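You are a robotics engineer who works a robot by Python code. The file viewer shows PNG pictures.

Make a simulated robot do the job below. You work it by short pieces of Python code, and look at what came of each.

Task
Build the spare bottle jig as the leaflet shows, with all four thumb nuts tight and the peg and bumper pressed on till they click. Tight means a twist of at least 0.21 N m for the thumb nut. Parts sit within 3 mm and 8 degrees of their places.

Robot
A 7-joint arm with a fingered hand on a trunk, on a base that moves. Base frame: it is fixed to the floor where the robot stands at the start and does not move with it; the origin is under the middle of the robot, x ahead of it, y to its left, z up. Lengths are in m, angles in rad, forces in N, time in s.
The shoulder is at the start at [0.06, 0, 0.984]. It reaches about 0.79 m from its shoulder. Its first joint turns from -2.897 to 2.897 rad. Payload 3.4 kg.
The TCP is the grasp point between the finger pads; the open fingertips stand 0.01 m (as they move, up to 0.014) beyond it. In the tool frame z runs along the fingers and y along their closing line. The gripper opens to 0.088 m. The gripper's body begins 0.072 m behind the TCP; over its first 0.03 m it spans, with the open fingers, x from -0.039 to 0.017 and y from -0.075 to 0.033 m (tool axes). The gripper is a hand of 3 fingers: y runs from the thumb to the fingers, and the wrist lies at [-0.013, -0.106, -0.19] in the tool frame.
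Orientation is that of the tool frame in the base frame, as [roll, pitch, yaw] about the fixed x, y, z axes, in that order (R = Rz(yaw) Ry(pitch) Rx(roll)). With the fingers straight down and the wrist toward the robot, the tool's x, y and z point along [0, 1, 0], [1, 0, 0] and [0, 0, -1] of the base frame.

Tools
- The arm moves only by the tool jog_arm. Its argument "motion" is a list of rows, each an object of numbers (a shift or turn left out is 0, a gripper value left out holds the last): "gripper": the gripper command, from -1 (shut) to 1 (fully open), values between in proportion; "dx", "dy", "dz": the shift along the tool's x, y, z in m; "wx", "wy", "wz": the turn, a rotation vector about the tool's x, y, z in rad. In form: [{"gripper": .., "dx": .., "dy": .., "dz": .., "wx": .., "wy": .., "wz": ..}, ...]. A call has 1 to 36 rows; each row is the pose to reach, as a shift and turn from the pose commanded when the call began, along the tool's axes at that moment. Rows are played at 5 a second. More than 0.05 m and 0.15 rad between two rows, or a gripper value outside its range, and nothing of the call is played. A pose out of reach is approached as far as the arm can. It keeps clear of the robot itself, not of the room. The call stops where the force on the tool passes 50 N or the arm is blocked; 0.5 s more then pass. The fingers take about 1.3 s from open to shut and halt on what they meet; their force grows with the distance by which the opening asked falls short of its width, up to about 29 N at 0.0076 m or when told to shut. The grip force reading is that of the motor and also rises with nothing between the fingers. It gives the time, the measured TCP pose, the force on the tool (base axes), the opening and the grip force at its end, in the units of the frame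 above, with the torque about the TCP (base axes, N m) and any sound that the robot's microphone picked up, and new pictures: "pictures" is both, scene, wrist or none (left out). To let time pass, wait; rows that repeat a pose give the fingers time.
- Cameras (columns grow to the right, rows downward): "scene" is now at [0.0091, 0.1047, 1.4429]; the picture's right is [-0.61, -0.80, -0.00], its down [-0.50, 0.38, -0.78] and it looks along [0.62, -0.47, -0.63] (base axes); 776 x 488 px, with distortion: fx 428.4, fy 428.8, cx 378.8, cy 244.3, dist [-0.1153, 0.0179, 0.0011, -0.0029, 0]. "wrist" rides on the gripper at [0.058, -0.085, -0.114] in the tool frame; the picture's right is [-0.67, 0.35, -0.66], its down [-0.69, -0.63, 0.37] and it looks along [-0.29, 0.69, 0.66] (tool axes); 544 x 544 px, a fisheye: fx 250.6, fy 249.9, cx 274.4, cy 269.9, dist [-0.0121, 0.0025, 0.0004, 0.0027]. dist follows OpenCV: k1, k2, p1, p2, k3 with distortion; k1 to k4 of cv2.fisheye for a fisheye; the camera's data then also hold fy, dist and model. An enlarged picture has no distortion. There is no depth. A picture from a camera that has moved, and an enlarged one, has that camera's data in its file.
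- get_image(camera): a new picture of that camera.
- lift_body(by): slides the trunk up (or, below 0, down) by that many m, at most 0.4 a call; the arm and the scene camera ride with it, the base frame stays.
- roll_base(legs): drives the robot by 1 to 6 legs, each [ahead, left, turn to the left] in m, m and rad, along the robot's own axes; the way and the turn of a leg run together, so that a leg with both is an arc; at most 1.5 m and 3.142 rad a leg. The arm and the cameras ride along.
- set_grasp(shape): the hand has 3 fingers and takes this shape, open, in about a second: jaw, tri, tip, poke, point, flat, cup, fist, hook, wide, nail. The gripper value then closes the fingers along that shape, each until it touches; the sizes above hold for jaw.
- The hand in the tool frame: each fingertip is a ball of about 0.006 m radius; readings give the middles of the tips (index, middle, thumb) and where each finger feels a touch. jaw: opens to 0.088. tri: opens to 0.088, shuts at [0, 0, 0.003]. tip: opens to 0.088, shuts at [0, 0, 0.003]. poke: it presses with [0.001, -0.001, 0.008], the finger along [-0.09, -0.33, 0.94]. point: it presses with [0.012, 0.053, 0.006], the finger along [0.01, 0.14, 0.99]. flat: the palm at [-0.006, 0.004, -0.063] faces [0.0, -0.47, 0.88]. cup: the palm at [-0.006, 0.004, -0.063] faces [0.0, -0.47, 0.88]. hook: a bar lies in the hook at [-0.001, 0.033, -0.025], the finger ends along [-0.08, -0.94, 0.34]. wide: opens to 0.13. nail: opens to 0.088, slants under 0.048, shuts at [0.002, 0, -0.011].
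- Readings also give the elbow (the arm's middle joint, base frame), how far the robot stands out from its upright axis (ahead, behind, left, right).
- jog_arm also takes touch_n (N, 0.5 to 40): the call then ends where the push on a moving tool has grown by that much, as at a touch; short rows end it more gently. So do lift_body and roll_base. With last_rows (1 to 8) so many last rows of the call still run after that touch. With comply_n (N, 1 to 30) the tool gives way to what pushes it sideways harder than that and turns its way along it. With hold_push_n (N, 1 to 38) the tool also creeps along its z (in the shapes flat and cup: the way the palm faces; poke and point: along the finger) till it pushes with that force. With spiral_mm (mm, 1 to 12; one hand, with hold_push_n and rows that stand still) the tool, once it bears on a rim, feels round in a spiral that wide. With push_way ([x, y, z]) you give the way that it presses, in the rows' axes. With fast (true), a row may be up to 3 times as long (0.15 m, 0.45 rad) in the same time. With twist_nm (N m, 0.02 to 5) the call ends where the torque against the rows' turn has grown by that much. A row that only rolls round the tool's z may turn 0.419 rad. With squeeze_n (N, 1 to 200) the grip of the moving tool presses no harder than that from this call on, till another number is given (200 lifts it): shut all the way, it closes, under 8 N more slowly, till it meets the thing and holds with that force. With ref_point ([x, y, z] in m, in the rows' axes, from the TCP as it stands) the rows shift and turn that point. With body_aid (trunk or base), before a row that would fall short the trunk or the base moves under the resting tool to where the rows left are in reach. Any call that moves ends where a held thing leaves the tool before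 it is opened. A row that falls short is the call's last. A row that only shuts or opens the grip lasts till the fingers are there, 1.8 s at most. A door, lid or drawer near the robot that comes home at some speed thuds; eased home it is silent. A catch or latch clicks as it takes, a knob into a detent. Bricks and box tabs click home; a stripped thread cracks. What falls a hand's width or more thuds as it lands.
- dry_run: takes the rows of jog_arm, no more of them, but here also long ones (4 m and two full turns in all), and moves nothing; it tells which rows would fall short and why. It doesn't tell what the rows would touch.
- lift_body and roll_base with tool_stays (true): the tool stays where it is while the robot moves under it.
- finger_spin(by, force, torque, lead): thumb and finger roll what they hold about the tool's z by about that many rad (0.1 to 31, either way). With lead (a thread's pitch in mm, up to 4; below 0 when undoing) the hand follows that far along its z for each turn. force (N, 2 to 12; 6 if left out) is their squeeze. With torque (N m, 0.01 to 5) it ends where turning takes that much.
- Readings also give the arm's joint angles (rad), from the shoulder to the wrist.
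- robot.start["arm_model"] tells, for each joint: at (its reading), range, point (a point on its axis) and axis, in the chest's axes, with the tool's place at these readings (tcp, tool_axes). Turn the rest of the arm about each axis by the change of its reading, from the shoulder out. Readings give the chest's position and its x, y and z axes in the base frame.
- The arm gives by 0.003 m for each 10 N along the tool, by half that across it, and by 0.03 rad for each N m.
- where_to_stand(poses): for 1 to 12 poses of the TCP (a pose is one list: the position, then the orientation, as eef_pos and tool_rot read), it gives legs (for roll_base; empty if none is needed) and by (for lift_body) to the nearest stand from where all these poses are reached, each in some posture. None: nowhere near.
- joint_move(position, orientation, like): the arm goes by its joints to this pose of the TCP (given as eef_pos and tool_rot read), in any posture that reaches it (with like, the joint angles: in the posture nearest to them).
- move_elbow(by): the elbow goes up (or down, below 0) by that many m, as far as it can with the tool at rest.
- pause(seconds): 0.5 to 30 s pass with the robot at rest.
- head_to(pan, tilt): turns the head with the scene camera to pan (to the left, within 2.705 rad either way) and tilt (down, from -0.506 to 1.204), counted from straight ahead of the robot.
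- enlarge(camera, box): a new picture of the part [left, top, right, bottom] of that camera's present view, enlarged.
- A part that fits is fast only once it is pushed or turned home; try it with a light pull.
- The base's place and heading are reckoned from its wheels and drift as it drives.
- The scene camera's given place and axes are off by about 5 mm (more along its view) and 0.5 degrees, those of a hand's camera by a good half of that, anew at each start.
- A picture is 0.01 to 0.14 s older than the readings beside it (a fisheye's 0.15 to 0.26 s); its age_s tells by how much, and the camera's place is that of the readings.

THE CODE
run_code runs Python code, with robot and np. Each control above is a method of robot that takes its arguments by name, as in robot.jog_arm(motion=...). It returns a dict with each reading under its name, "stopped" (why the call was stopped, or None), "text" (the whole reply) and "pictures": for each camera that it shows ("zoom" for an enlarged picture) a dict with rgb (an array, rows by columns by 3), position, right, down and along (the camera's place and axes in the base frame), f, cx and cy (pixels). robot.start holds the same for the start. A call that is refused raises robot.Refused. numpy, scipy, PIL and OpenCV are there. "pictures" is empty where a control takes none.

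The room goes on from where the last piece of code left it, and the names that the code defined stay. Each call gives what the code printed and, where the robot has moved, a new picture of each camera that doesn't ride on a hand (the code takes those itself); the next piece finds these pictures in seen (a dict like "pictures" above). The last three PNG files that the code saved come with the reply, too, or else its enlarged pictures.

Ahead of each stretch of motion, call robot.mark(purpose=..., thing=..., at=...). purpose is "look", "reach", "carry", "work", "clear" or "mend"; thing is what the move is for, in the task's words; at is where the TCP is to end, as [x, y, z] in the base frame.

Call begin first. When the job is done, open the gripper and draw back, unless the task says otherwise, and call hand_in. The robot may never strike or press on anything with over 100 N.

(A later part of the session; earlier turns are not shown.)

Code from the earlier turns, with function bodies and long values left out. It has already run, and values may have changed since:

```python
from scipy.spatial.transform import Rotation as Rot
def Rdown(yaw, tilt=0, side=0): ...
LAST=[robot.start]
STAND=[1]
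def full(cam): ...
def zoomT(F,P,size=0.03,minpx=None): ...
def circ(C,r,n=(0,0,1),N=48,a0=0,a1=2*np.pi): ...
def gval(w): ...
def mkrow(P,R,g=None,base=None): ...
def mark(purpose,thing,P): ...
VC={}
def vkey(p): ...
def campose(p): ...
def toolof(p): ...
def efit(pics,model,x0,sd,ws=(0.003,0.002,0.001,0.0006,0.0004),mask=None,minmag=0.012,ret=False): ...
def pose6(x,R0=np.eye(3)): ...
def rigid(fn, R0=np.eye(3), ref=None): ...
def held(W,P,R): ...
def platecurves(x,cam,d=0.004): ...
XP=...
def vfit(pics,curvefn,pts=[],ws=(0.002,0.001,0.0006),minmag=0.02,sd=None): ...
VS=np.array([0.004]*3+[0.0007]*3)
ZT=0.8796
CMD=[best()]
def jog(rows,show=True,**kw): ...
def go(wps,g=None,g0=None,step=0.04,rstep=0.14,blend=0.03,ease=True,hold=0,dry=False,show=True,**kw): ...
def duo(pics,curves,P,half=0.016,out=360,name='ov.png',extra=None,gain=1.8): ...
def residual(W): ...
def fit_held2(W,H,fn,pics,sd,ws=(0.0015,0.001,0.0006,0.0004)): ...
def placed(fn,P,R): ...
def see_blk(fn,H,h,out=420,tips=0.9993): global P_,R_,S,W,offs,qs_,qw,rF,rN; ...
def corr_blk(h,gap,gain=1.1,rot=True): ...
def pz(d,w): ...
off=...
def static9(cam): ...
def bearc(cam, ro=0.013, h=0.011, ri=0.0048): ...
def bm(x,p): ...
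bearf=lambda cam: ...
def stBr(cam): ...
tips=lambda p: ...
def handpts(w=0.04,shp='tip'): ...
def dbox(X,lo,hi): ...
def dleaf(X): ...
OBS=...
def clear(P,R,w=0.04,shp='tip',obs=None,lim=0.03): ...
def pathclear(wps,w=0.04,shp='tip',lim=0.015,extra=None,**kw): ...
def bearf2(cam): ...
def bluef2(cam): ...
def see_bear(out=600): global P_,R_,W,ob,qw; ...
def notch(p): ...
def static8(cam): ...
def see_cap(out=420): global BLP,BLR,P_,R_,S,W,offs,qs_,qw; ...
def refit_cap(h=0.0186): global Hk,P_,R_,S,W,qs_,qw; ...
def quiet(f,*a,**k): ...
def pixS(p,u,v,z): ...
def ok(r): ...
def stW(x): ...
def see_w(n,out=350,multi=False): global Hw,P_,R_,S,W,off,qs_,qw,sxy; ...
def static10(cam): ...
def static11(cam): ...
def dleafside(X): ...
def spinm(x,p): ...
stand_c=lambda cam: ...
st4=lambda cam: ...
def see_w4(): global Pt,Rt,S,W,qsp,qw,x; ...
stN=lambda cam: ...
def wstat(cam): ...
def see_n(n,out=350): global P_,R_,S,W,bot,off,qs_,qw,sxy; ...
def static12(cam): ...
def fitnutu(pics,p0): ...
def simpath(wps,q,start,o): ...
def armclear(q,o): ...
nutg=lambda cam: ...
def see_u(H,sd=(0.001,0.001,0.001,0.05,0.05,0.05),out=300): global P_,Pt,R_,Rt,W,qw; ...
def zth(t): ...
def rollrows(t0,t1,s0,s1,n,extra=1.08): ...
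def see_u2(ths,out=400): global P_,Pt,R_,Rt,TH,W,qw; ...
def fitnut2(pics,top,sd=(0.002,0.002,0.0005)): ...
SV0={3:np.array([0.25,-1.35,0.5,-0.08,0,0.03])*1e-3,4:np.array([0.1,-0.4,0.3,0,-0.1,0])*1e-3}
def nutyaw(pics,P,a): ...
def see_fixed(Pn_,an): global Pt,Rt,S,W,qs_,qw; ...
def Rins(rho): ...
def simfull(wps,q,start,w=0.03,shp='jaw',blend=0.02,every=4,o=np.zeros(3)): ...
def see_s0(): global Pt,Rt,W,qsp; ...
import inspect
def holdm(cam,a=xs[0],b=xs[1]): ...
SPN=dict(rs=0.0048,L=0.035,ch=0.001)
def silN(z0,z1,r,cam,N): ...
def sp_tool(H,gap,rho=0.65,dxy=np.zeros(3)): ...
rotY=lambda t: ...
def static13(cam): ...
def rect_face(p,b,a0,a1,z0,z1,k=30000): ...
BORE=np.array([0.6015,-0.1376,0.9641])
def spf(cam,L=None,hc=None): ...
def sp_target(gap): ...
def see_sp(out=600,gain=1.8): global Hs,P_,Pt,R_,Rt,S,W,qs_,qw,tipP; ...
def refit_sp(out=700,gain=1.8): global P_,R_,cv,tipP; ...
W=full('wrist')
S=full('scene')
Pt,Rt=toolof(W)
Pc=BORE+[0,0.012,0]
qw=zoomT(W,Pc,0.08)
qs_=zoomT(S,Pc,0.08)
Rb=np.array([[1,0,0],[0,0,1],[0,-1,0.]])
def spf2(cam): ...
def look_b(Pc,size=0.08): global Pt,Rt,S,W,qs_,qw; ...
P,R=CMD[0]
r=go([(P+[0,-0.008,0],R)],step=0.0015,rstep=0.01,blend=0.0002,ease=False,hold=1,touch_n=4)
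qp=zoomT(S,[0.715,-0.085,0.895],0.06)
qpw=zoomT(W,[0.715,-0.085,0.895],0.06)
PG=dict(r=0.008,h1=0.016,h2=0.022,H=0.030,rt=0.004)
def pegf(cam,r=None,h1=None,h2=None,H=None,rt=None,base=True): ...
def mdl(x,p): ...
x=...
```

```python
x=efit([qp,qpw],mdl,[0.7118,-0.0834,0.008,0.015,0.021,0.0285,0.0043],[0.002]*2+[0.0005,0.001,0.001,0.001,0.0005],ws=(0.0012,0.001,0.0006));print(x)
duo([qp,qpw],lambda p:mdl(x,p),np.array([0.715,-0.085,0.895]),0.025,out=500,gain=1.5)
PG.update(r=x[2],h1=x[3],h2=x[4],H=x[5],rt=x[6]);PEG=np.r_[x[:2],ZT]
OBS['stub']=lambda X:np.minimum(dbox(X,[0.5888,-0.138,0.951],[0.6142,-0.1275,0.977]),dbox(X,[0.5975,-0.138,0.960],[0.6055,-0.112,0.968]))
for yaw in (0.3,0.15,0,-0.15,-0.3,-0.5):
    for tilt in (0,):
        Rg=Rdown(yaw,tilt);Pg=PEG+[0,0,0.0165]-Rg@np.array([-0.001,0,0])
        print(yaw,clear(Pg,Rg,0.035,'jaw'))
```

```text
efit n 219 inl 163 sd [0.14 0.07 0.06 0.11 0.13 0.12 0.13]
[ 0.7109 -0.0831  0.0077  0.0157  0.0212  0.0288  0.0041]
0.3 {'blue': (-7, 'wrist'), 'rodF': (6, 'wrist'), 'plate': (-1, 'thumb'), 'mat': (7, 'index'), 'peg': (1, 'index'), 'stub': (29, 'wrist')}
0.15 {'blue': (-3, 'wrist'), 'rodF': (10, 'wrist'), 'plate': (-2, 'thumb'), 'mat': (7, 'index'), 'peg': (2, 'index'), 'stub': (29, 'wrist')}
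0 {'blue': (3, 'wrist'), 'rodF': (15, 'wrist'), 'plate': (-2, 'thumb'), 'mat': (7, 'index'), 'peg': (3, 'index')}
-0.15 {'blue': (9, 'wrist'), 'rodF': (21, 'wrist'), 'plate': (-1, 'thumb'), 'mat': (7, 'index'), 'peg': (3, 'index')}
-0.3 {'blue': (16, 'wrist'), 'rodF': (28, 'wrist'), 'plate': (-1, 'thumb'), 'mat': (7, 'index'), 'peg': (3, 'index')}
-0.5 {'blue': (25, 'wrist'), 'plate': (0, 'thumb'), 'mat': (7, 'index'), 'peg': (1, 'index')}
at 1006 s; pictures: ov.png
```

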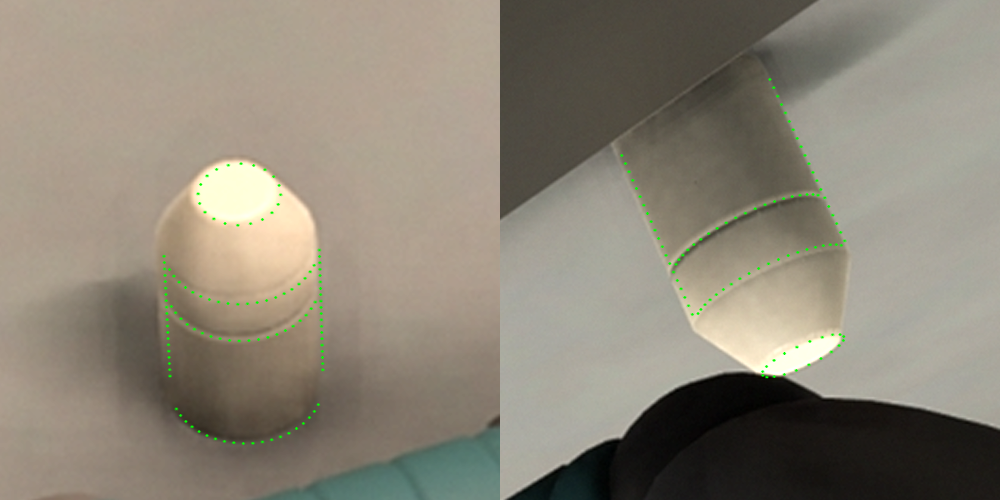

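```python
PG.update(r=0.008,h1=0.0157,h2=0.0215,H=0.029,rt=0.0042);PEG=np.array([0.7112,-0.0829,ZT])
OBS['peg']=lambda X:dbox(X,[0.703,-0.091,0.87],[0.719,-0.075,0.909])
P,R=CMD[0]
Rg=Rdown(-0.35);Pg=PEG+[0,0,0.0185]-Rg@np.array([-0.0015,0,0])
def slerp(Ra,Rb_,t): return Ra@Rot.from_rotvec(t*Rot.from_matrix(Ra.T@Rb_).as_rotvec()).as_matrix()
w3=[(P+[0,0.024,0.001],R),(P+[0.012,0.034,0.035],slerp(R,Rg,0.08)),([0.675,-0.07,1.0],slerp(R,Rg,0.55)),(Pg+[0,0,0.055],Rg),(Pg+[0,0,0.022],Rg)]
w3=[(np.array(a,float),b) for a,b in w3]
qe=simfull(w3,np.array(LAST[0]['joint angles']),CMD[0],w=0.03,shp='jaw',every=3,blend=0.012)
print(clear(Pg,Rg,0.028,'jaw'))
```

```text
0 [ 0.603 -0.102  0.963] [ 1.49 -1.08  1.83  2.15 -0.29  0.61 -0.28] 0.0 [0.25 0.16 1.17]
   3 [ 0.618 -0.085  0.996] [ 1.52 -0.95  1.75  2.04 -0.24  0.72 -0.3 ] 0.0 [0.26 0.14 1.2 ]
   6 [ 0.633 -0.081  0.997] [ 1.6  -0.89  1.75  1.95 -0.15  0.75 -0.26] 0.0 [0.27 0.13 1.21]
   9 [ 0.647 -0.077  0.998] [ 1.67 -0.84  1.75  1.88 -0.07  0.76 -0.2 ] 0.0 [0.29 0.11 1.22]
   12 [ 0.662 -0.073  0.999] [ 1.74 -0.78  1.76  1.83  0.02  0.77 -0.15] 0.0 [0.3  0.1  1.23]
   15 [ 0.676 -0.07   0.998] [ 1.81 -0.74  1.78  1.79  0.11  0.75 -0.09] 0.0 [0.31 0.09 1.24]
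   18 [ 0.686 -0.073  0.986] [ 1.87 -0.69  1.81  1.82  0.21  0.68 -0.03] 0.0 [0.32 0.07 1.25]
   21 [ 0.695 -0.076  0.974] [ 1.94 -0.63  1.85  1.85  0.31  0.59  0.01] 0.0 [0.32 0.06 1.26]
   24 [ 0.704 -0.079  0.962] [ 2.03 -0.56  1.92  1.9   0.42  0.49  0.02] 0.0 [0.33 0.04 1.27]
   27 [ 0.712 -0.081  0.94 ] [ 2.17 -0.52  2.06  1.95  0.55  0.36 -0.01] 0.0 [0.34 0.02 1.27]
   28 [ 0.712 -0.081  0.92 ] [ 2.23 -0.54  2.14  1.96  0.59  0.3  -0.04] 0.0 [0.35 0.02 1.27]
err 0.0 margin [0.63 0.39 0.43 0.41 2.27 1.24 2.7 ] {'blue': (26, 'thumb', 0), 'crad': (3, 'body', 0), 'stub': (9, 'thumb', 0), 'arm': (59, '', 0), 'peg': (7, 'thumb', 28), 'plate': (23, 'thumb', 28)}
{'blue': (19, 'wrist'), 'plate': (3, 'thumb'), 'mat': (9, 'index'), 'peg': (4, 'thumb')}
at 1006 s; pictures: none, as the robot has not moved
```

```python
mark('reach','peg',Pg)
P,R=CMD[0]
ok(jog([mkrow(P+[0,0.003,0],R,g=gval(0.014),base=CMD[0]),mkrow(P+[0,0.009,0],R,g=gval(0.024),base=CMD[0])],show=False))
r=ok(go(w3,g=gval(0.029),step=0.022,rstep=0.11,blend=0.012,hold=2))
def see_pg(out=520):
    global W,S,qw,qs_,Pt,Rt
    W=full('wrist');S=full('scene');VC[vkey(W)]=np.zeros(6);VC[vkey(S)]=SV0[STAND[0]].copy()
    qw=zoomT(W,PEG+[0,0,0.02],0.07);qs_=zoomT(S,PEG+[0,0,0.02],0.07)
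    pv=[qw]+[p for p in (zoomT(W,X,0.09) for X in ([0.686,-0.05,0.888],[0.686,-0.13,0.888],[0.647,-0.15,0.92])) if p is not None]
    vfit(pv,lambda cam:placed(pegf,PEG,np.eye(3))(cam)+platecurves(XP,cam),ws=(0.003,0.002,0.001,0.0006),sd=VS*0.35)
    Pt,Rt=toolof(W);print('peg base in tool',Rt.T@(PEG-Pt),Rt[:,2],'res',residual(W))
    duo([qw,qs_],lambda p:placed(pegf,PEG,np.eye(3))(campose(p)[1])+platecurves(XP,campose(p)[1]),PEG+[0,0,0.022],0.04,out=out,extra=tips,gain=1.5)
see_pg()
```

```text
t1012 P [ 0.7105 -0.0815  0.9228] yaw -0.350 lean [-0.    -0.002] err [-0.6 -0.6  2.5] F [ 0.   0.4 -0.8] M [ 0.   -0.01  0.06] w 0.0292 gf 0.1 q [2.22, -0.55, 2.12, 1.96, 0.6, 0.32, -0.04]
    mean force: [0.2, 0.17, -0.19] | roll: [2.094, -0.175]
  efit n 425 inl 325 sd [0.86 0.96 0.88 0.17 0.16 0.2 ]
  view corr [-5.   2.   3.   0.3  0.6  0.1] was [0. 0. 0. 0. 0. 0.]
peg base in tool [-0.0009  0.0017  0.044 ] [-0.0045 -0.0008 -1.    ] res [-0.0015  0.0002  0.0031]
at 1012 s; pictures: scene, ov.png
```

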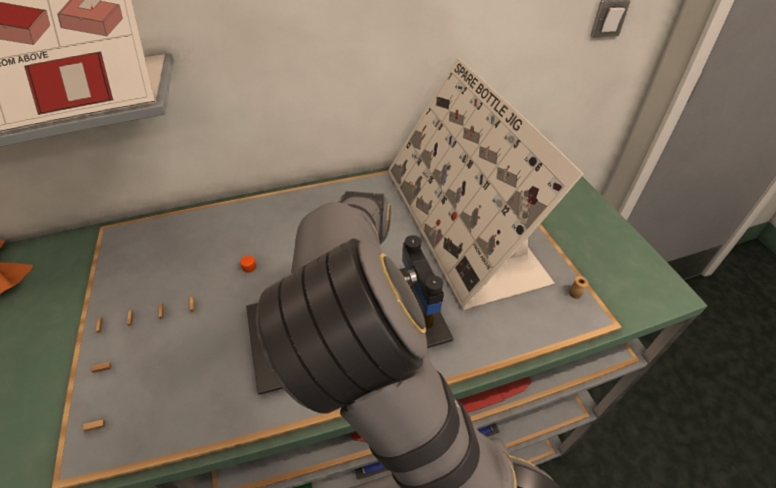

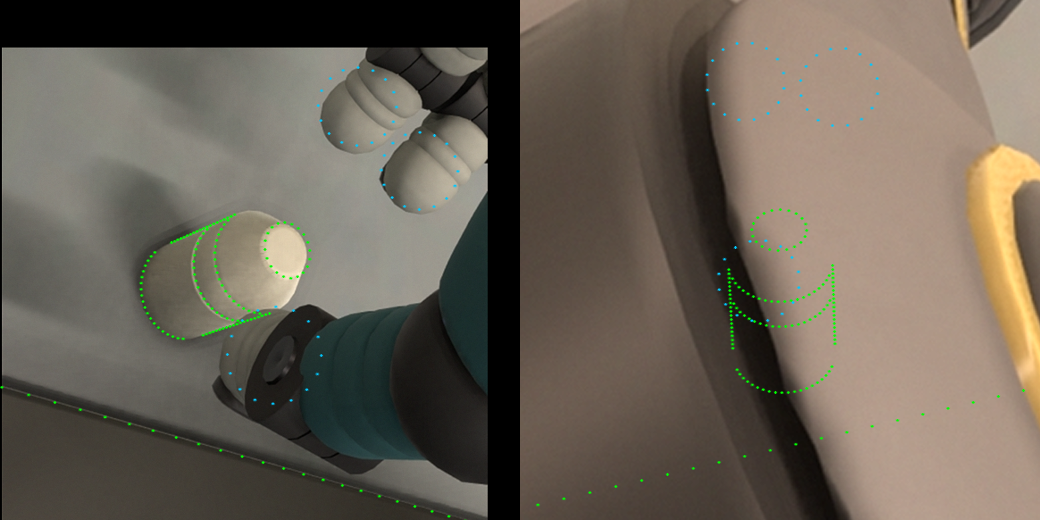

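```python
P,R=CMD[0];d=Rt@np.array([0.0005,0.0012,0.0242])
r=ok(go([(P+d*[1,1,0.3],R),(P+d,R)],step=0.007,blend=0.002,ease=False,hold=2,touch_n=4))
see_pg()
```

```text
t1013 P [ 0.7127 -0.0819  0.8971] yaw -0.350 lean [-0.    -0.003] err [ 0.2 -0.5  0.4] F [ 0.3 -0.2  0. ] M [-0.    0.01 -0.03] w 0.0292 gf 0.0 q [2.3, -0.58, 2.23, 1.97, 0.66, 0.24, -0.09]
    mean force: [0.08, -0.16, 0.47] | roll: [2.269, -0.175]
  efit n 434 inl 308 sd [0.88 0.98 0.72 0.16 0.14 0.2 ]
  view corr [-2.  -0.2  0.8 -0.1  0.1 -0.4] was [0. 0. 0. 0. 0. 0.]
peg base in tool [-0.0018  0.0005  0.0168] [-0.0046  0.0007 -1.    ] res [-0.0014  0.0006 -0.    ]
at 1013 s; pictures: scene, ov.png
```

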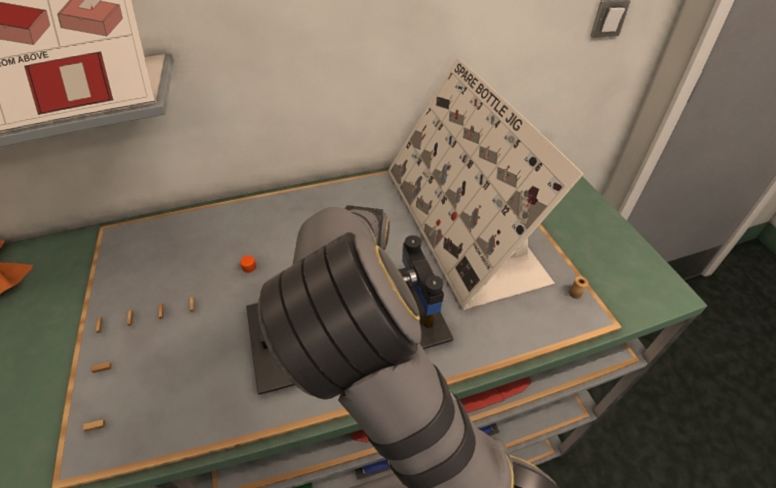

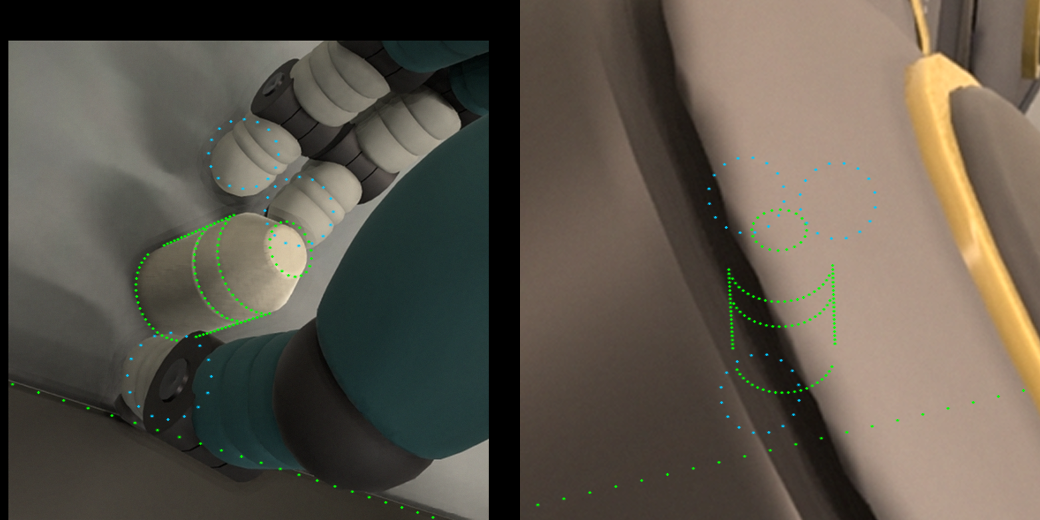

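```python
r=ok(jog([dict(gripper=gval(0.02)),dict(gripper=-1.0),dict(gripper=-1.0)],squeeze_n=12));print(r['fingertips'])
see_pg()
```

```text
t1015 P [ 0.7126 -0.0818  0.8972] yaw -0.350 lean [-0.    -0.002] err [ 0.  -0.3  0.4] F [ 0.3 -0.3  0.3] M [-0.    0.05 -0.01] w 0.0135 gf 8.3 q [2.3, -0.58, 2.23, 1.97, 0.66, 0.24, -0.09]
    mean force: [-0.04, -0.07, -0.12] | touch: [[0.0014, 0.0083, 0.0024], [-0.0064, 0.0077, 0.0017], [-0.0001, -0.0058, 0.0003]] | roll: [2.269, -0.175]
[[0.0053, 0.012, 0.0032], [-0.0096, 0.0128, 0.0034], [0.0001, -0.0117, 0.0028]]
  efit n 370 inl 234 sd [0.92 1.02 0.92 0.17 0.16 0.2 ]
  view corr [-2.1 -2.7  0.5 -0.7  0.1 -0.3] was [0. 0. 0. 0. 0. 0.]
peg base in tool [-0.0024  0.0009  0.0163] [-0.0058  0.0031 -1.    ] res [-0.0016  0.0013 -0.0005]
at 1015 s; pictures: scene, ov.png
```

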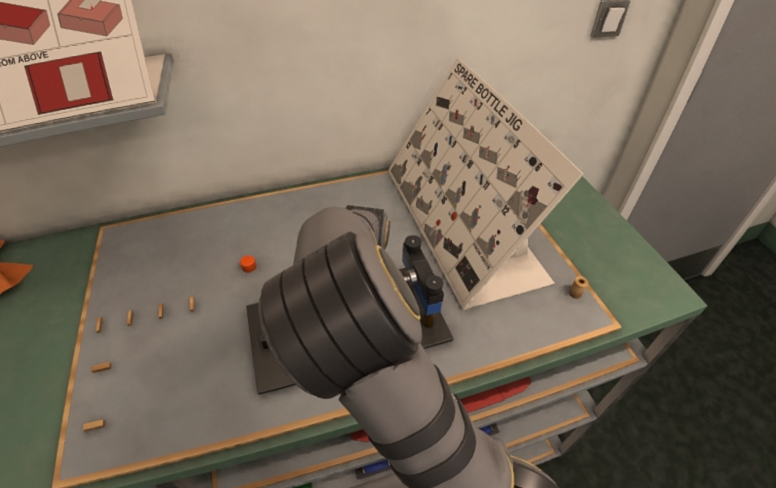

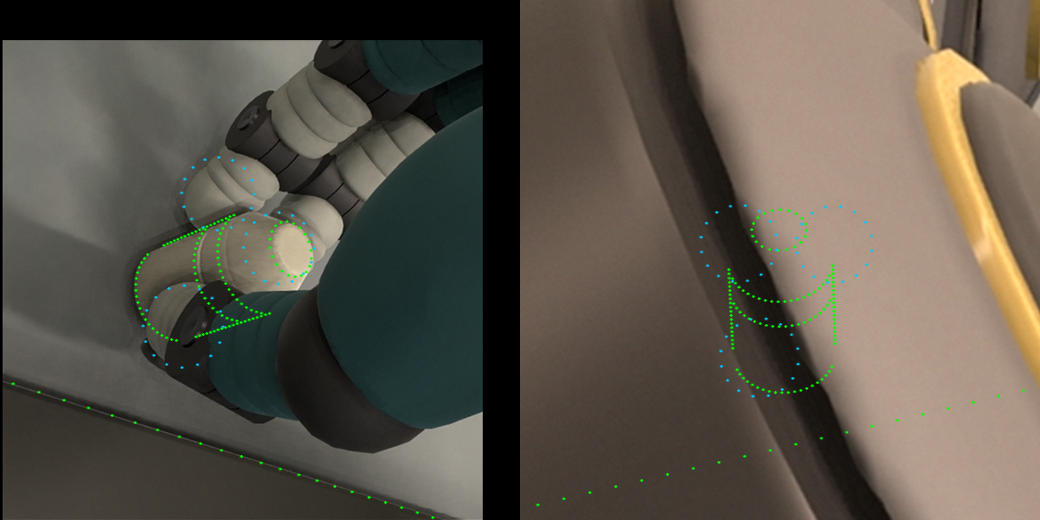

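```python
Hp=(np.array([-0.0020,0.0012,0.0166]),np.diag([1,-1,-1.]))
P,R=CMD[0];Ri=Rins(0.65)@Rot.from_rotvec([0.012,0,0]).as_matrix()
Ri=Rins(0.65)
STUB=np.array([0.6013,-0.1125,0.9635])
Pi=STUB+[0,0.009,0]-Ri@Hp[0];print(Pi)
w4=[(P+[0,0,0.02],R),(P+[0,0.002,0.055],R),([0.675,-0.068,0.998],slerp(Ri,R,0.55)),(Pi+[0.012,0.004,0.033],slerp(Ri,R,0.08)),(Pi+[0,0,0.010],Ri),(Pi+[0,0,0.002],Ri)]
w4=[(np.array(a,float),b) for a,b in w4]
qe=simfull(w4,np.array(LAST[0]['joint angles']),CMD[0],w=0.016,shp='jaw',every=0,blend=0.012)
mark('carry','peg',Pi)
r=ok(go(w4,step=0.02,rstep=0.10,blend=0.012,hold=3));print(r['fingertips'])
look_b(STUB+[0,0.008,0],0.08)
duo([qw,qs_],lambda p:placed(pegf,Pt+Rt@Hp[0],Rt@Hp[1])(campose(p)[1]),STUB+[0,0.01,0],0.033,out=650,gain=1.6,extra=lambda p:placed(spf2,BORE+[0,0.0097,-0.0005],Rb)(campose(p)[1]))
```

```text
[ 0.5991 -0.0869  0.9626]
err 0.0 margin [0.63 0.37 0.42 0.44 2.24 1.23 2.69] {'blue': (27, 'wrist', 0), 'plate': (22, 'thumb', 0), 'mat': (27, 'index', 0), 'peg': (-1, 'thumb', 0), 'arm': (58, '', 28), 'stub': (17, 'index', 28), 'crad': (0, 'body', 28)}
t1020 P [ 0.5967 -0.0877  0.9649] yaw 0.003 lean [-0.002 -1.   ] err [-2.1 -0.8  0.7] F [ 0.6  0.6 -0.8] M [-0.05 -0.    0.  ] w 0.01 gf 8.3 q [1.46, -1.09, 1.83, 2.13, -0.27, 0.67, -0.27]
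    mean force: [-0.11, 0.02, -0.43] | touch: [[0.0032, 0.0073, 0.0023], [-0.0075, 0.0088, 0.0038], [-0.0008, -0.0049, 0.0022]] | roll: [2.793, -2.269]
[[0.0048, 0.0091, 0.0034], [-0.0098, 0.0109, 0.0034], [-0.0002, -0.0107, 0.0021]]
tool [ 0.5953 -0.0867  0.9647] [ 0.0011 -1.     -0.0077] res [-0.0035  0.0003 -0.    ]
at 1021 s; pictures: scene, ov.png
```

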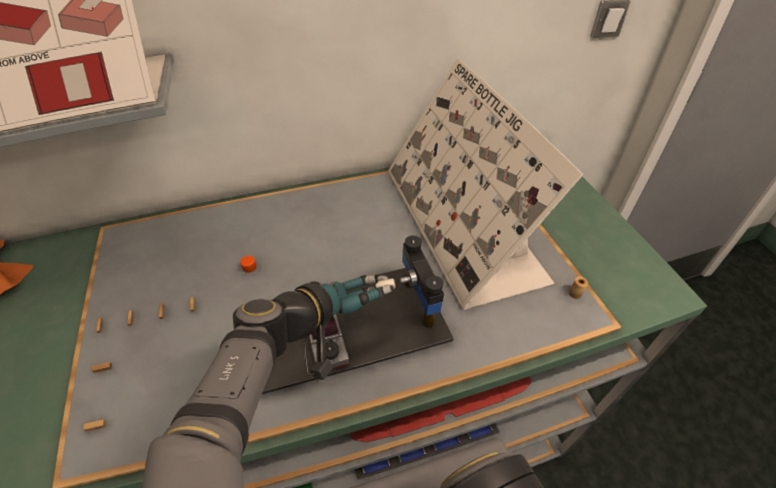

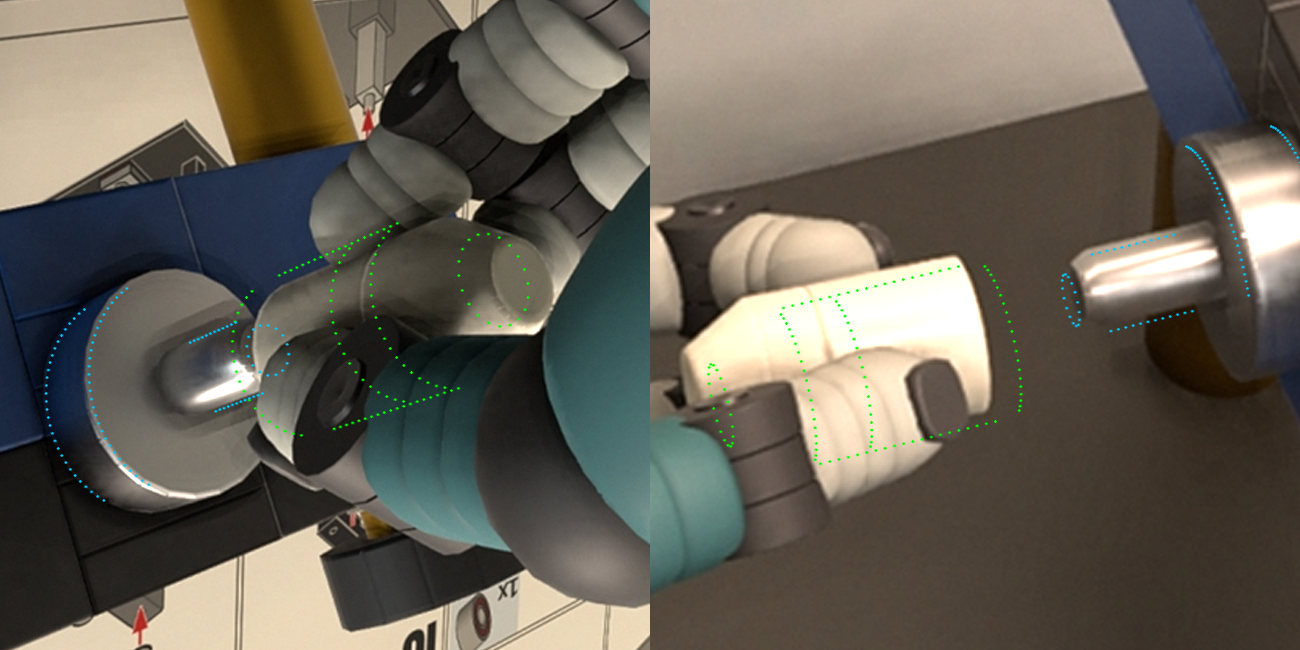

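```python
SPN['hs']=0.0145
def stubf(cam,hs=None):
    hs=hs or SPN['hs'];hc=SPN['hc'];rc=0.0126;az=np.arctan2(cam[1],cam[0]);far=np.linalg.norm(cam)>0.3
    st=silN(0.003,hs-0.003 if far else 0.007,0.004,cam,12)+([circ([0,0,hs],0.0028,N=16)] if far else [])
    a0,a1=(-1.3,1.4) if far else (-1.3,1.3)
    return st+[circ([0,0,0],rc,N=40,a0=az-(1.3 if far else 2.2),a1=az+(1.4 if far else 2.2)),circ([0,0,-hc],rc,N=24,a0=az+a0,a1=az+a1)]
def pegh(cam):
    r=PG['r'];az=np.arctan2(cam[1],cam[0]);far=np.linalg.norm(cam)>0.3
    s=silN(0.002,PG['h2']-0.001,r,cam,20)
    if far: return [s[0],circ([0,0,0],r,N=20,a0=az-0.9,a1=az+1.4),circ([0,0,PG['h1']],r,N=10,a0=az+0.4,a1=az+1.4),circ([0,0,PG['H']],PG['rt'],N=8,a0=az+0.4,a1=az+1.6),s[1][:2]]
    return [s[1],circ([0,0,0],r,N=14,a0=az-1.3,a1=az-0.1),circ([0,0,PG['h1']],r,N=12,a0=az-1.3,a1=az+0.1),circ([0,0,PG['H']],PG['rt'],N=24)]
qw=zoomT(W,STUB+[0,0.012,0],0.085);qs_=zoomT(S,STUB+[0,0.006,0],0.08)
P0_=BORE+[0,0.0093,0]
def mdl(x,p):
    P,R=pose6(x,Rb);return [c@R.T+P for c in stubf(Rb.T@(campose(p)[1]-P0_),x[6])]
x=efit([qw,qs_],mdl,np.r_[P0_,0,0,0,0.0145],[0.001]*3+[0.03,1e-4,0.03,0.001],ws=(0.0015,0.001,0.0006,0.0004))
Pcol,Rcol=pose6(x,Rb);SPN['hs']=x[6];STUB=Pcol+Rcol[:,2]*x[6];print('collar',Pcol-BORE,Rcol[:,2],'stub',STUB,x[6])
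Hp=(np.array([-0.0022,0.001,0.0137]),Hp[1])
P_,R_,cv=fit_held2(W,Hp,pegh,[qw,qs_],[0.0015]*3+[0.08,1e-4,0.08],ws=(0.002,0.0015,0.001,0.0006,0.0004));print(P_-STUB)
duo([qw,qs_],cv,STUB+[0,0.008,0],0.035,out=700,gain=1.6,extra=lambda p:mdl(x,p))
```

```text
efit n 190 inl 155 sd [ 0.12  0.12  0.07 10.83  0.1   9.28  0.16]
collar [ 0.0004  0.0088 -0.0008] [ 0.0088  1.     -0.0019] stub [ 0.602  -0.1139  0.9633] 0.014913339890993428
  efit n 128 inl 107 sd [ 0.24  0.09  0.18  8.77  0.1  11.73]
part [ 0.5983 -0.1007  0.9663] axis [0.0081 0.9998 0.0166] in tool [-0.0032  0.0013  0.014 ]
[-0.0037  0.0132  0.0031]
at 1021 s; pictures: ov.png
```

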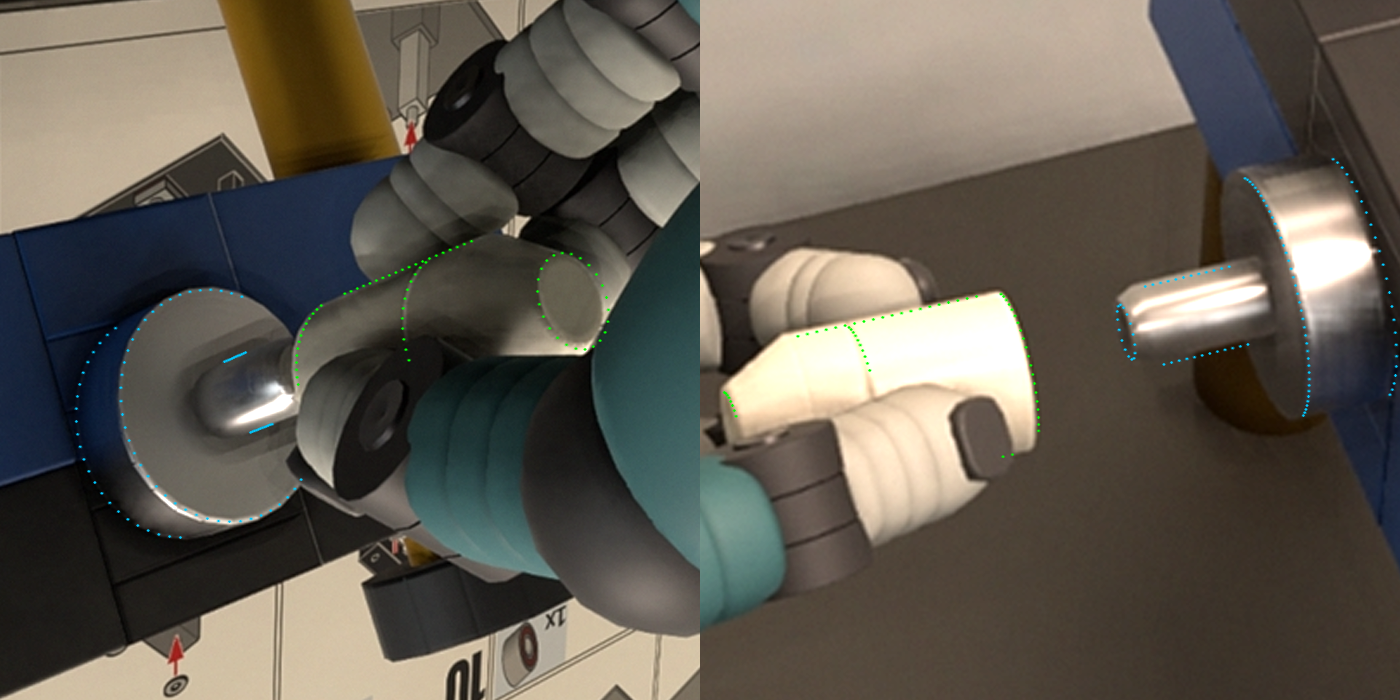

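```python
Hp=held(W,P_,R_)
P,R=CMD[0];dR=Rot.from_rotvec([-0.012,0,0.003]).as_matrix();d=np.array([0.0027,-0.0102,-0.0029])
r=ok(go([(P+d*[1,0.6,1],dR@R),(P+d,dR@R)],step=0.003,rstep=0.01,blend=0.001,ease=False,hold=2,touch_n=3));print(r['fingertips'])
def see_p2(out=600,gain=1.6,stub=True):
    global P_,R_,qw,qs_,Hp,off
    look_b(STUB+[0,0.006,0],0.085)
    m=rigid(stubf,Rcol);x=quiet(efit,[qw,qs_],m,np.r_[Pcol,0,0,0],[0.0004]*3+[0.008,1e-4,0.008],ws=(0.001,0.0006,0.0004))
    Pc_,Rc_=pose6(x,Rcol);st=Pc_+Rc_[:,2]*SPN['hs']
    P_,R_,cv=fit_held2(W,Hp,pegh,[qw,qs_],[0.001]*3+[0.04,1e-4,0.04],ws=(0.0015,0.001,0.0006,0.0004));off=P_-st
    print('off',(off*1000).round(2),'stub moved',((st-STUB)*1000).round(2))
    duo([qw,qs_],cv,STUB+[0,0.006,0],0.033,out=out,gain=gain,extra=lambda p:m(x,p))
see_p2()
```

```text
t1022 P [ 0.6003 -0.0956  0.9622] yaw -0.006 lean [-0.003 -1.   ] err [-1.   1.1  0.6] F [-0.  -0.3  0.3] M [-0.    0.01 -0.01] w 0.01 gf 8.7 q [1.49, -1.1, 1.84, 2.13, -0.28, 0.64, -0.27]
    mean force: [-0.04, 0.07, 0.0] | touch: [[0.0034, 0.0076, 0.0024], [-0.0067, 0.0085, 0.0032], [0.0005, -0.0043, 0.0023]] | roll: [2.793, -2.269]
[[0.0048, 0.0091, 0.0034], [-0.0098, 0.0109, 0.0034], [-0.0002, -0.0107, 0.0021]]
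tool [ 0.5992 -0.096   0.962 ] [-0.0018 -1.      0.0016] res [-0.002   0.0009 -0.    ]
  efit n 123 inl 108 sd [ 0.24  0.09  0.18  9.07  0.1  11.46]
part [ 0.6025 -0.1103  0.9638] axis [0.0086 0.9999 0.0066] in tool [-0.0034  0.0016  0.0143]
off [0.43 3.85 0.51] stub moved [ 0.1  -0.24 -0.04]
at 1022 s; pictures: scene, ov.png
```

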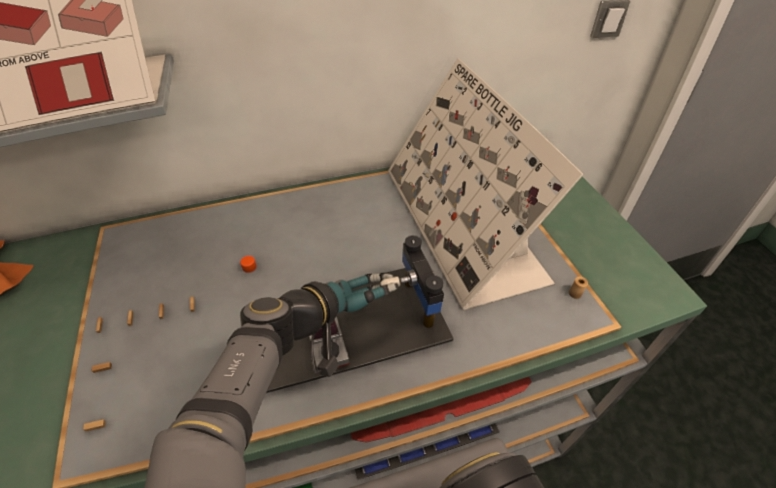

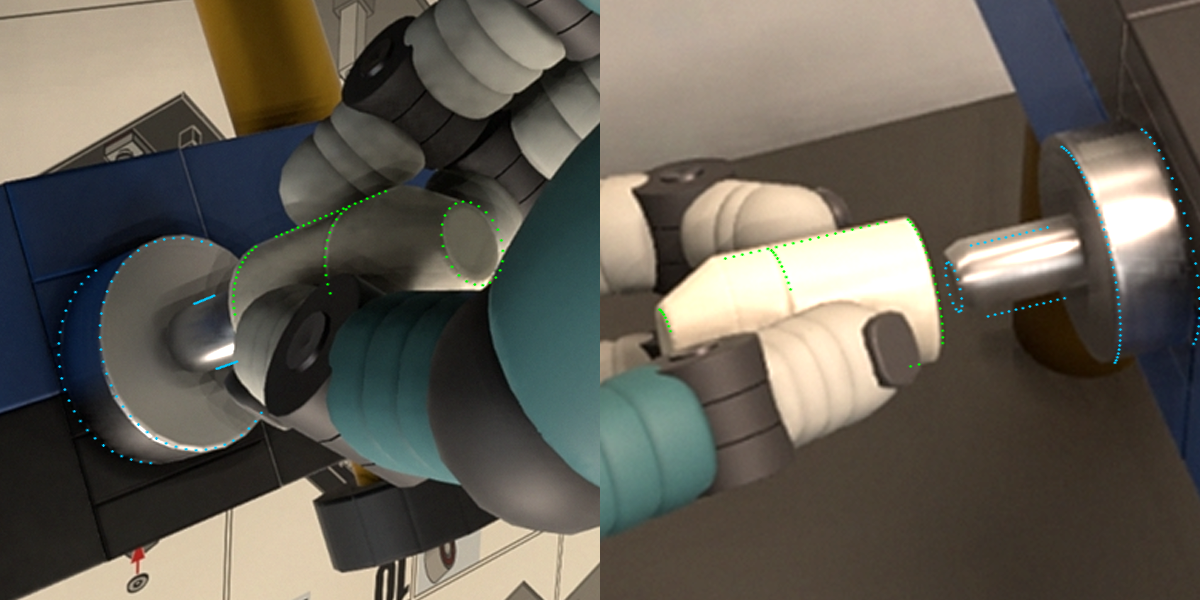

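```python
Hp=held(W,P_,R_)
P,R=CMD[0];mark('work','peg',P+[0,-0.019,0])
r=go([(P+[-0.0006,-0.002,-0.0003],R),(P+[-0.0006,-0.020,-0.0003],R)],step=0.0018,rstep=0.01,blend=0.0002,ease=False,hold=1,touch_n=4);print(r['fingertips'])
see_p2()
```

```text
t1024 STOP: stopped in row 6: the force on the tool changed by as much as was asked; the commanded pos P [ 0.6004 -0.1014  0.9617] yaw -0.011 lean [-0.001 -1.   ] err [0. 0. 0.] F [ 0.2  0.8 -1.1] M [-0.03  0.    0.03] w 0.0095 gf 12.0 q [1.49, -1.11, 1.84, 2.14, -0.28, 0.62, -0.27]
    touch: [[0.0032, 0.0074, 0.0029], [-0.0076, 0.0098, 0.0037], [-0.0004, -0.0054, 0.0018]] | roll: [2.793, -2.269]
[[0.006, 0.0091, 0.0024], [-0.0098, 0.0109, 0.0034], [0.0003, -0.0097, 0.0015]]
tool [ 0.5988 -0.1001  0.9623] [-0.001  -0.9999  0.0111] res [-0.0018  0.0015 -0.0001]
  efit n 130 inl 118 sd [0.2  0.09 0.18 8.43 0.1  9.86]
part [ 0.6022 -0.1142  0.9645] axis [ 0.0399  0.9985 -0.0366] in tool [-0.0036  0.0014  0.0141]
off [-0.06 -0.11  1.16] stub moved [ 0.25 -0.21  0.01]
at 1024 s; pictures: scene, ov.png
```

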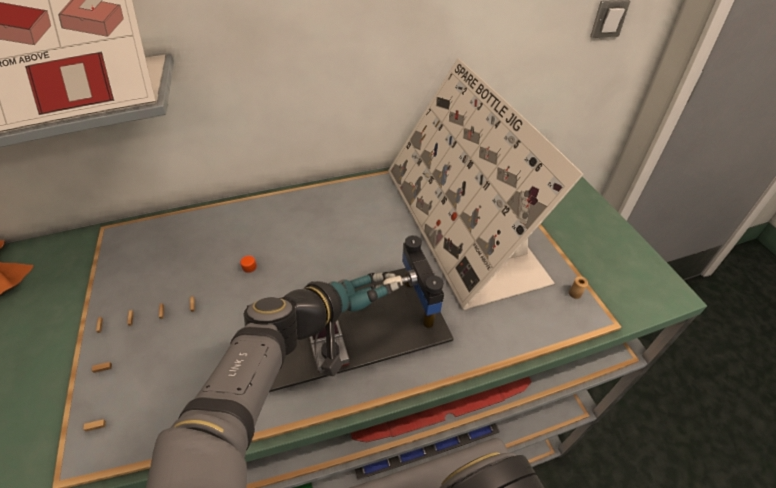

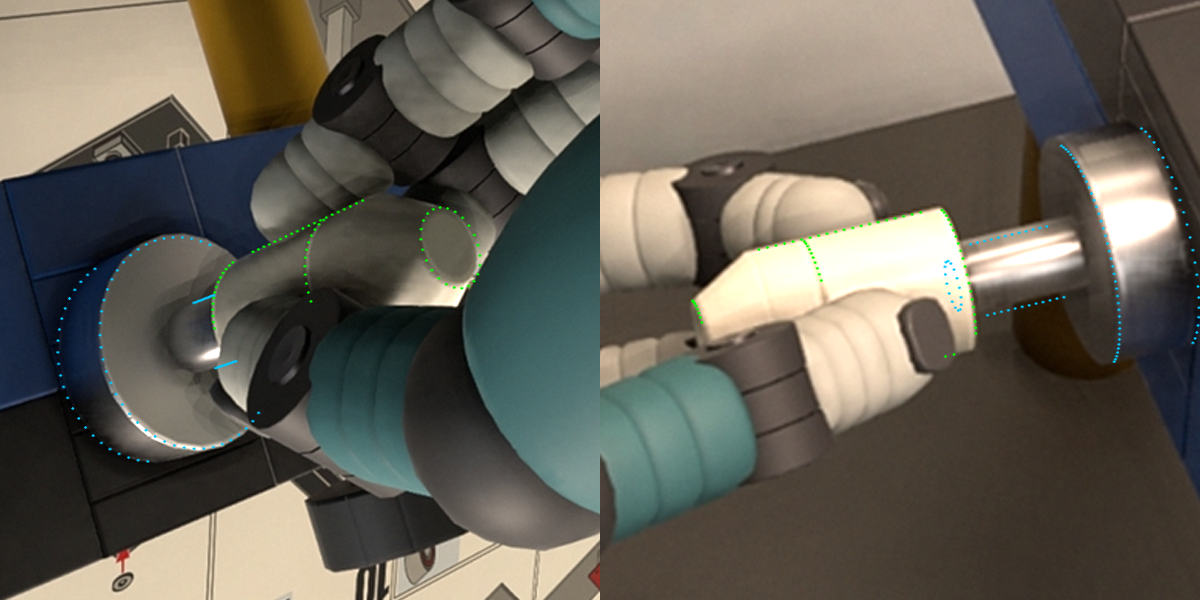

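```python
qw3=zoomT(W,STUB,0.03);qs2=zoomT(S,STUB,0.03)
m=rigid(stubf,Rcol);x=efit([qw,qs_,qw3,qs2],m,np.r_[Pcol,0,0,0],[0.001]*3+[0.03,1e-4,0.03],ws=(0.001,0.0006,0.0004))
Pc_,Rc_=pose6(x,Rcol);print(Pc_,Rc_[:,2],Pc_+Rc_[:,2]*SPN['hs'],P_)
duo([qw3,qs2],None,STUB,0.016,out=700,gain=2.0,extra=lambda p:m(x,p)+placed(pegh,P_,R_)(campose(p)[1]))
```

```text
efit n 360 inl 262 sd [0.09 0.09 0.06 8.43 0.1  6.88]
[ 0.6022 -0.1291  0.9632] [0.008 1.    0.004] [ 0.6023 -0.1142  0.9633] [ 0.6022 -0.1142  0.9645]
at 1024 s; pictures: ov.png
```

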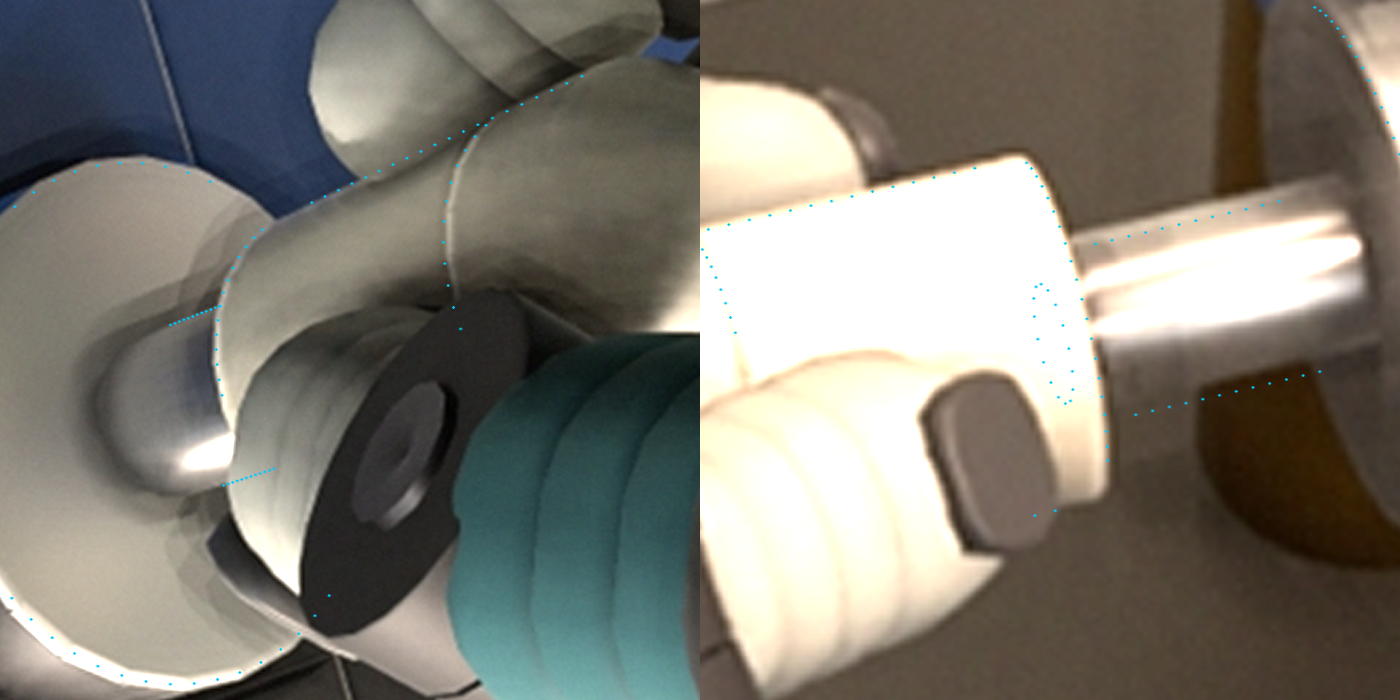

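```python
Hp=held(W,P_,R_)
def stubf(cam,hs=None):
    hs=hs or SPN['hs'];hc=SPN['hc'];rc=0.0126;az=np.arctan2(cam[1],cam[0]);far=np.linalg.norm(cam)>0.3
    st=silN(0.003,0.010 if far else 0.006,0.004,cam,30)
    return st+([circ([0,0,0],rc,N=10,a0=az-1.3,a1=az+1.4)] if far else [circ([0,0,0],rc,N=30,a0=az-2.2,a1=az+2.2)])
PG['r']=0.00785
Pcol=np.array([0.6029,-0.1291,0.9632]);Rcol=Rb.copy();STUB=Pcol+[0,SPN['hs'],0]
P,R=CMD[0];dR=Rot.from_rotvec([0.012,0,0.012]).as_matrix()
r=ok(go([(P+[0,0.0016,0],R),(P+[0.0003,0.0018,-0.0008],dR@R)],step=0.001,rstep=0.01,blend=0.0002,ease=False,hold=2));print(r['fingertips'])
see_p2()
```

```text
t1025 P [ 0.6006 -0.099   0.9619] yaw 0.015 lean [ 0.015 -1.   ] err [-0.   0.6  0.5] F [-0.2  0.7  0.3] M [ 0.02 -0.03  0.01] w 0.0106 gf 8.3 q [1.48, -1.1, 1.83, 2.15, -0.28, 0.61, -0.27]
    mean force: [0.19, 0.13, 0.05] | touch: [[0.0036, 0.007, 0.0023], [-0.0074, 0.0081, 0.0035], [0.0005, -0.0059, 0.0015]] | roll: [2.793, -2.269]
[[0.0051, 0.0092, 0.0023], [-0.01, 0.011, 0.0017], [-0.0002, -0.0099, 0.002]]
tool [ 0.6003 -0.0982  0.963 ] [ 0.015  -0.9999 -0.0009] res [-0.0006  0.0014  0.0013]
  efit n 125 inl 110 sd [ 0.22  0.09  0.18  8.76  0.1  11.26]
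part [ 0.6034 -0.1125  0.9637] axis [-0.0169  0.9996 -0.0226] in tool [-0.0024  0.0019  0.0143]
off [1.11 1.71 0.43] stub moved [-0.57  0.02  0.06]
at 1026 s; pictures: scene, ov.png
```

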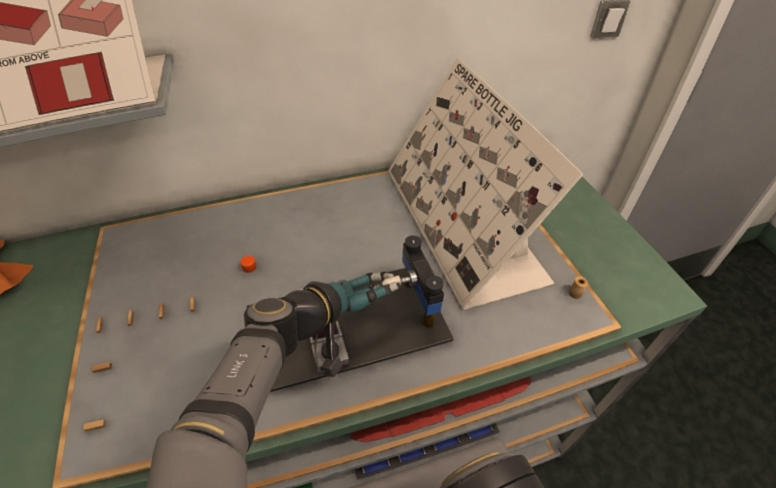

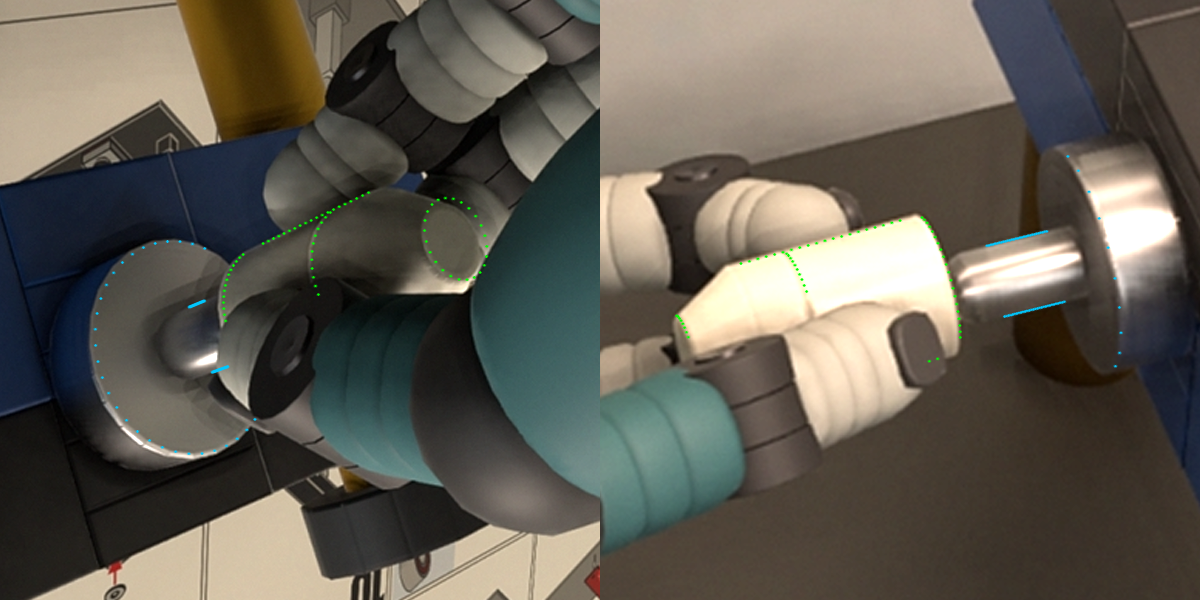

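```python
Hp=held(W,P_,R_)
P,R=CMD[0]
r=go([(P+[-0.0007,-0.0003,-0.0006],R),(P+[-0.0007,-0.0075,-0.0006],R)],step=0.001,rstep=0.01,blend=0.0002,ease=False,hold=1,touch_n=4);print(r['fingertips'])
see_p2()
```

```text
t1028 P [ 0.5986 -0.1058  0.9621] yaw 0.014 lean [ 0.014 -1.   ] err [-1.   0.9  0.8] F [-0.3  2.2 -0.7] M [-0.03 -0.03 -0.02] w 0.011 gf 11.7 q [1.48, -1.1, 1.83, 2.18, -0.29, 0.58, -0.27]
    touch: [[0.0028, 0.0075, 0.002], [-0.0065, 0.0085, 0.0033], [0.0002, -0.0047, 0.0012]] | roll: [0.524, -2.793]
[[0.005, 0.01, 0.0028], [-0.0093, 0.0111, 0.0021], [-0.0005, -0.0095, 0.002]]
tool [ 0.5977 -0.1057  0.9607] [ 0.0159 -0.9999 -0.0033] res [-0.0022  0.0012 -0.0006]
  efit n 127 inl 105 sd [ 0.25  0.09  0.17  8.62  0.1  10.73]
part [ 0.6018 -0.1192  0.9627] axis [-0.0284  0.9974 -0.0659] in tool [-0.004   0.0018  0.0135]
off [-0.06 -5.05 -0.68] stub moved [-1.03  0.07  0.21]
at 1028 s; pictures: scene, ov.png
```

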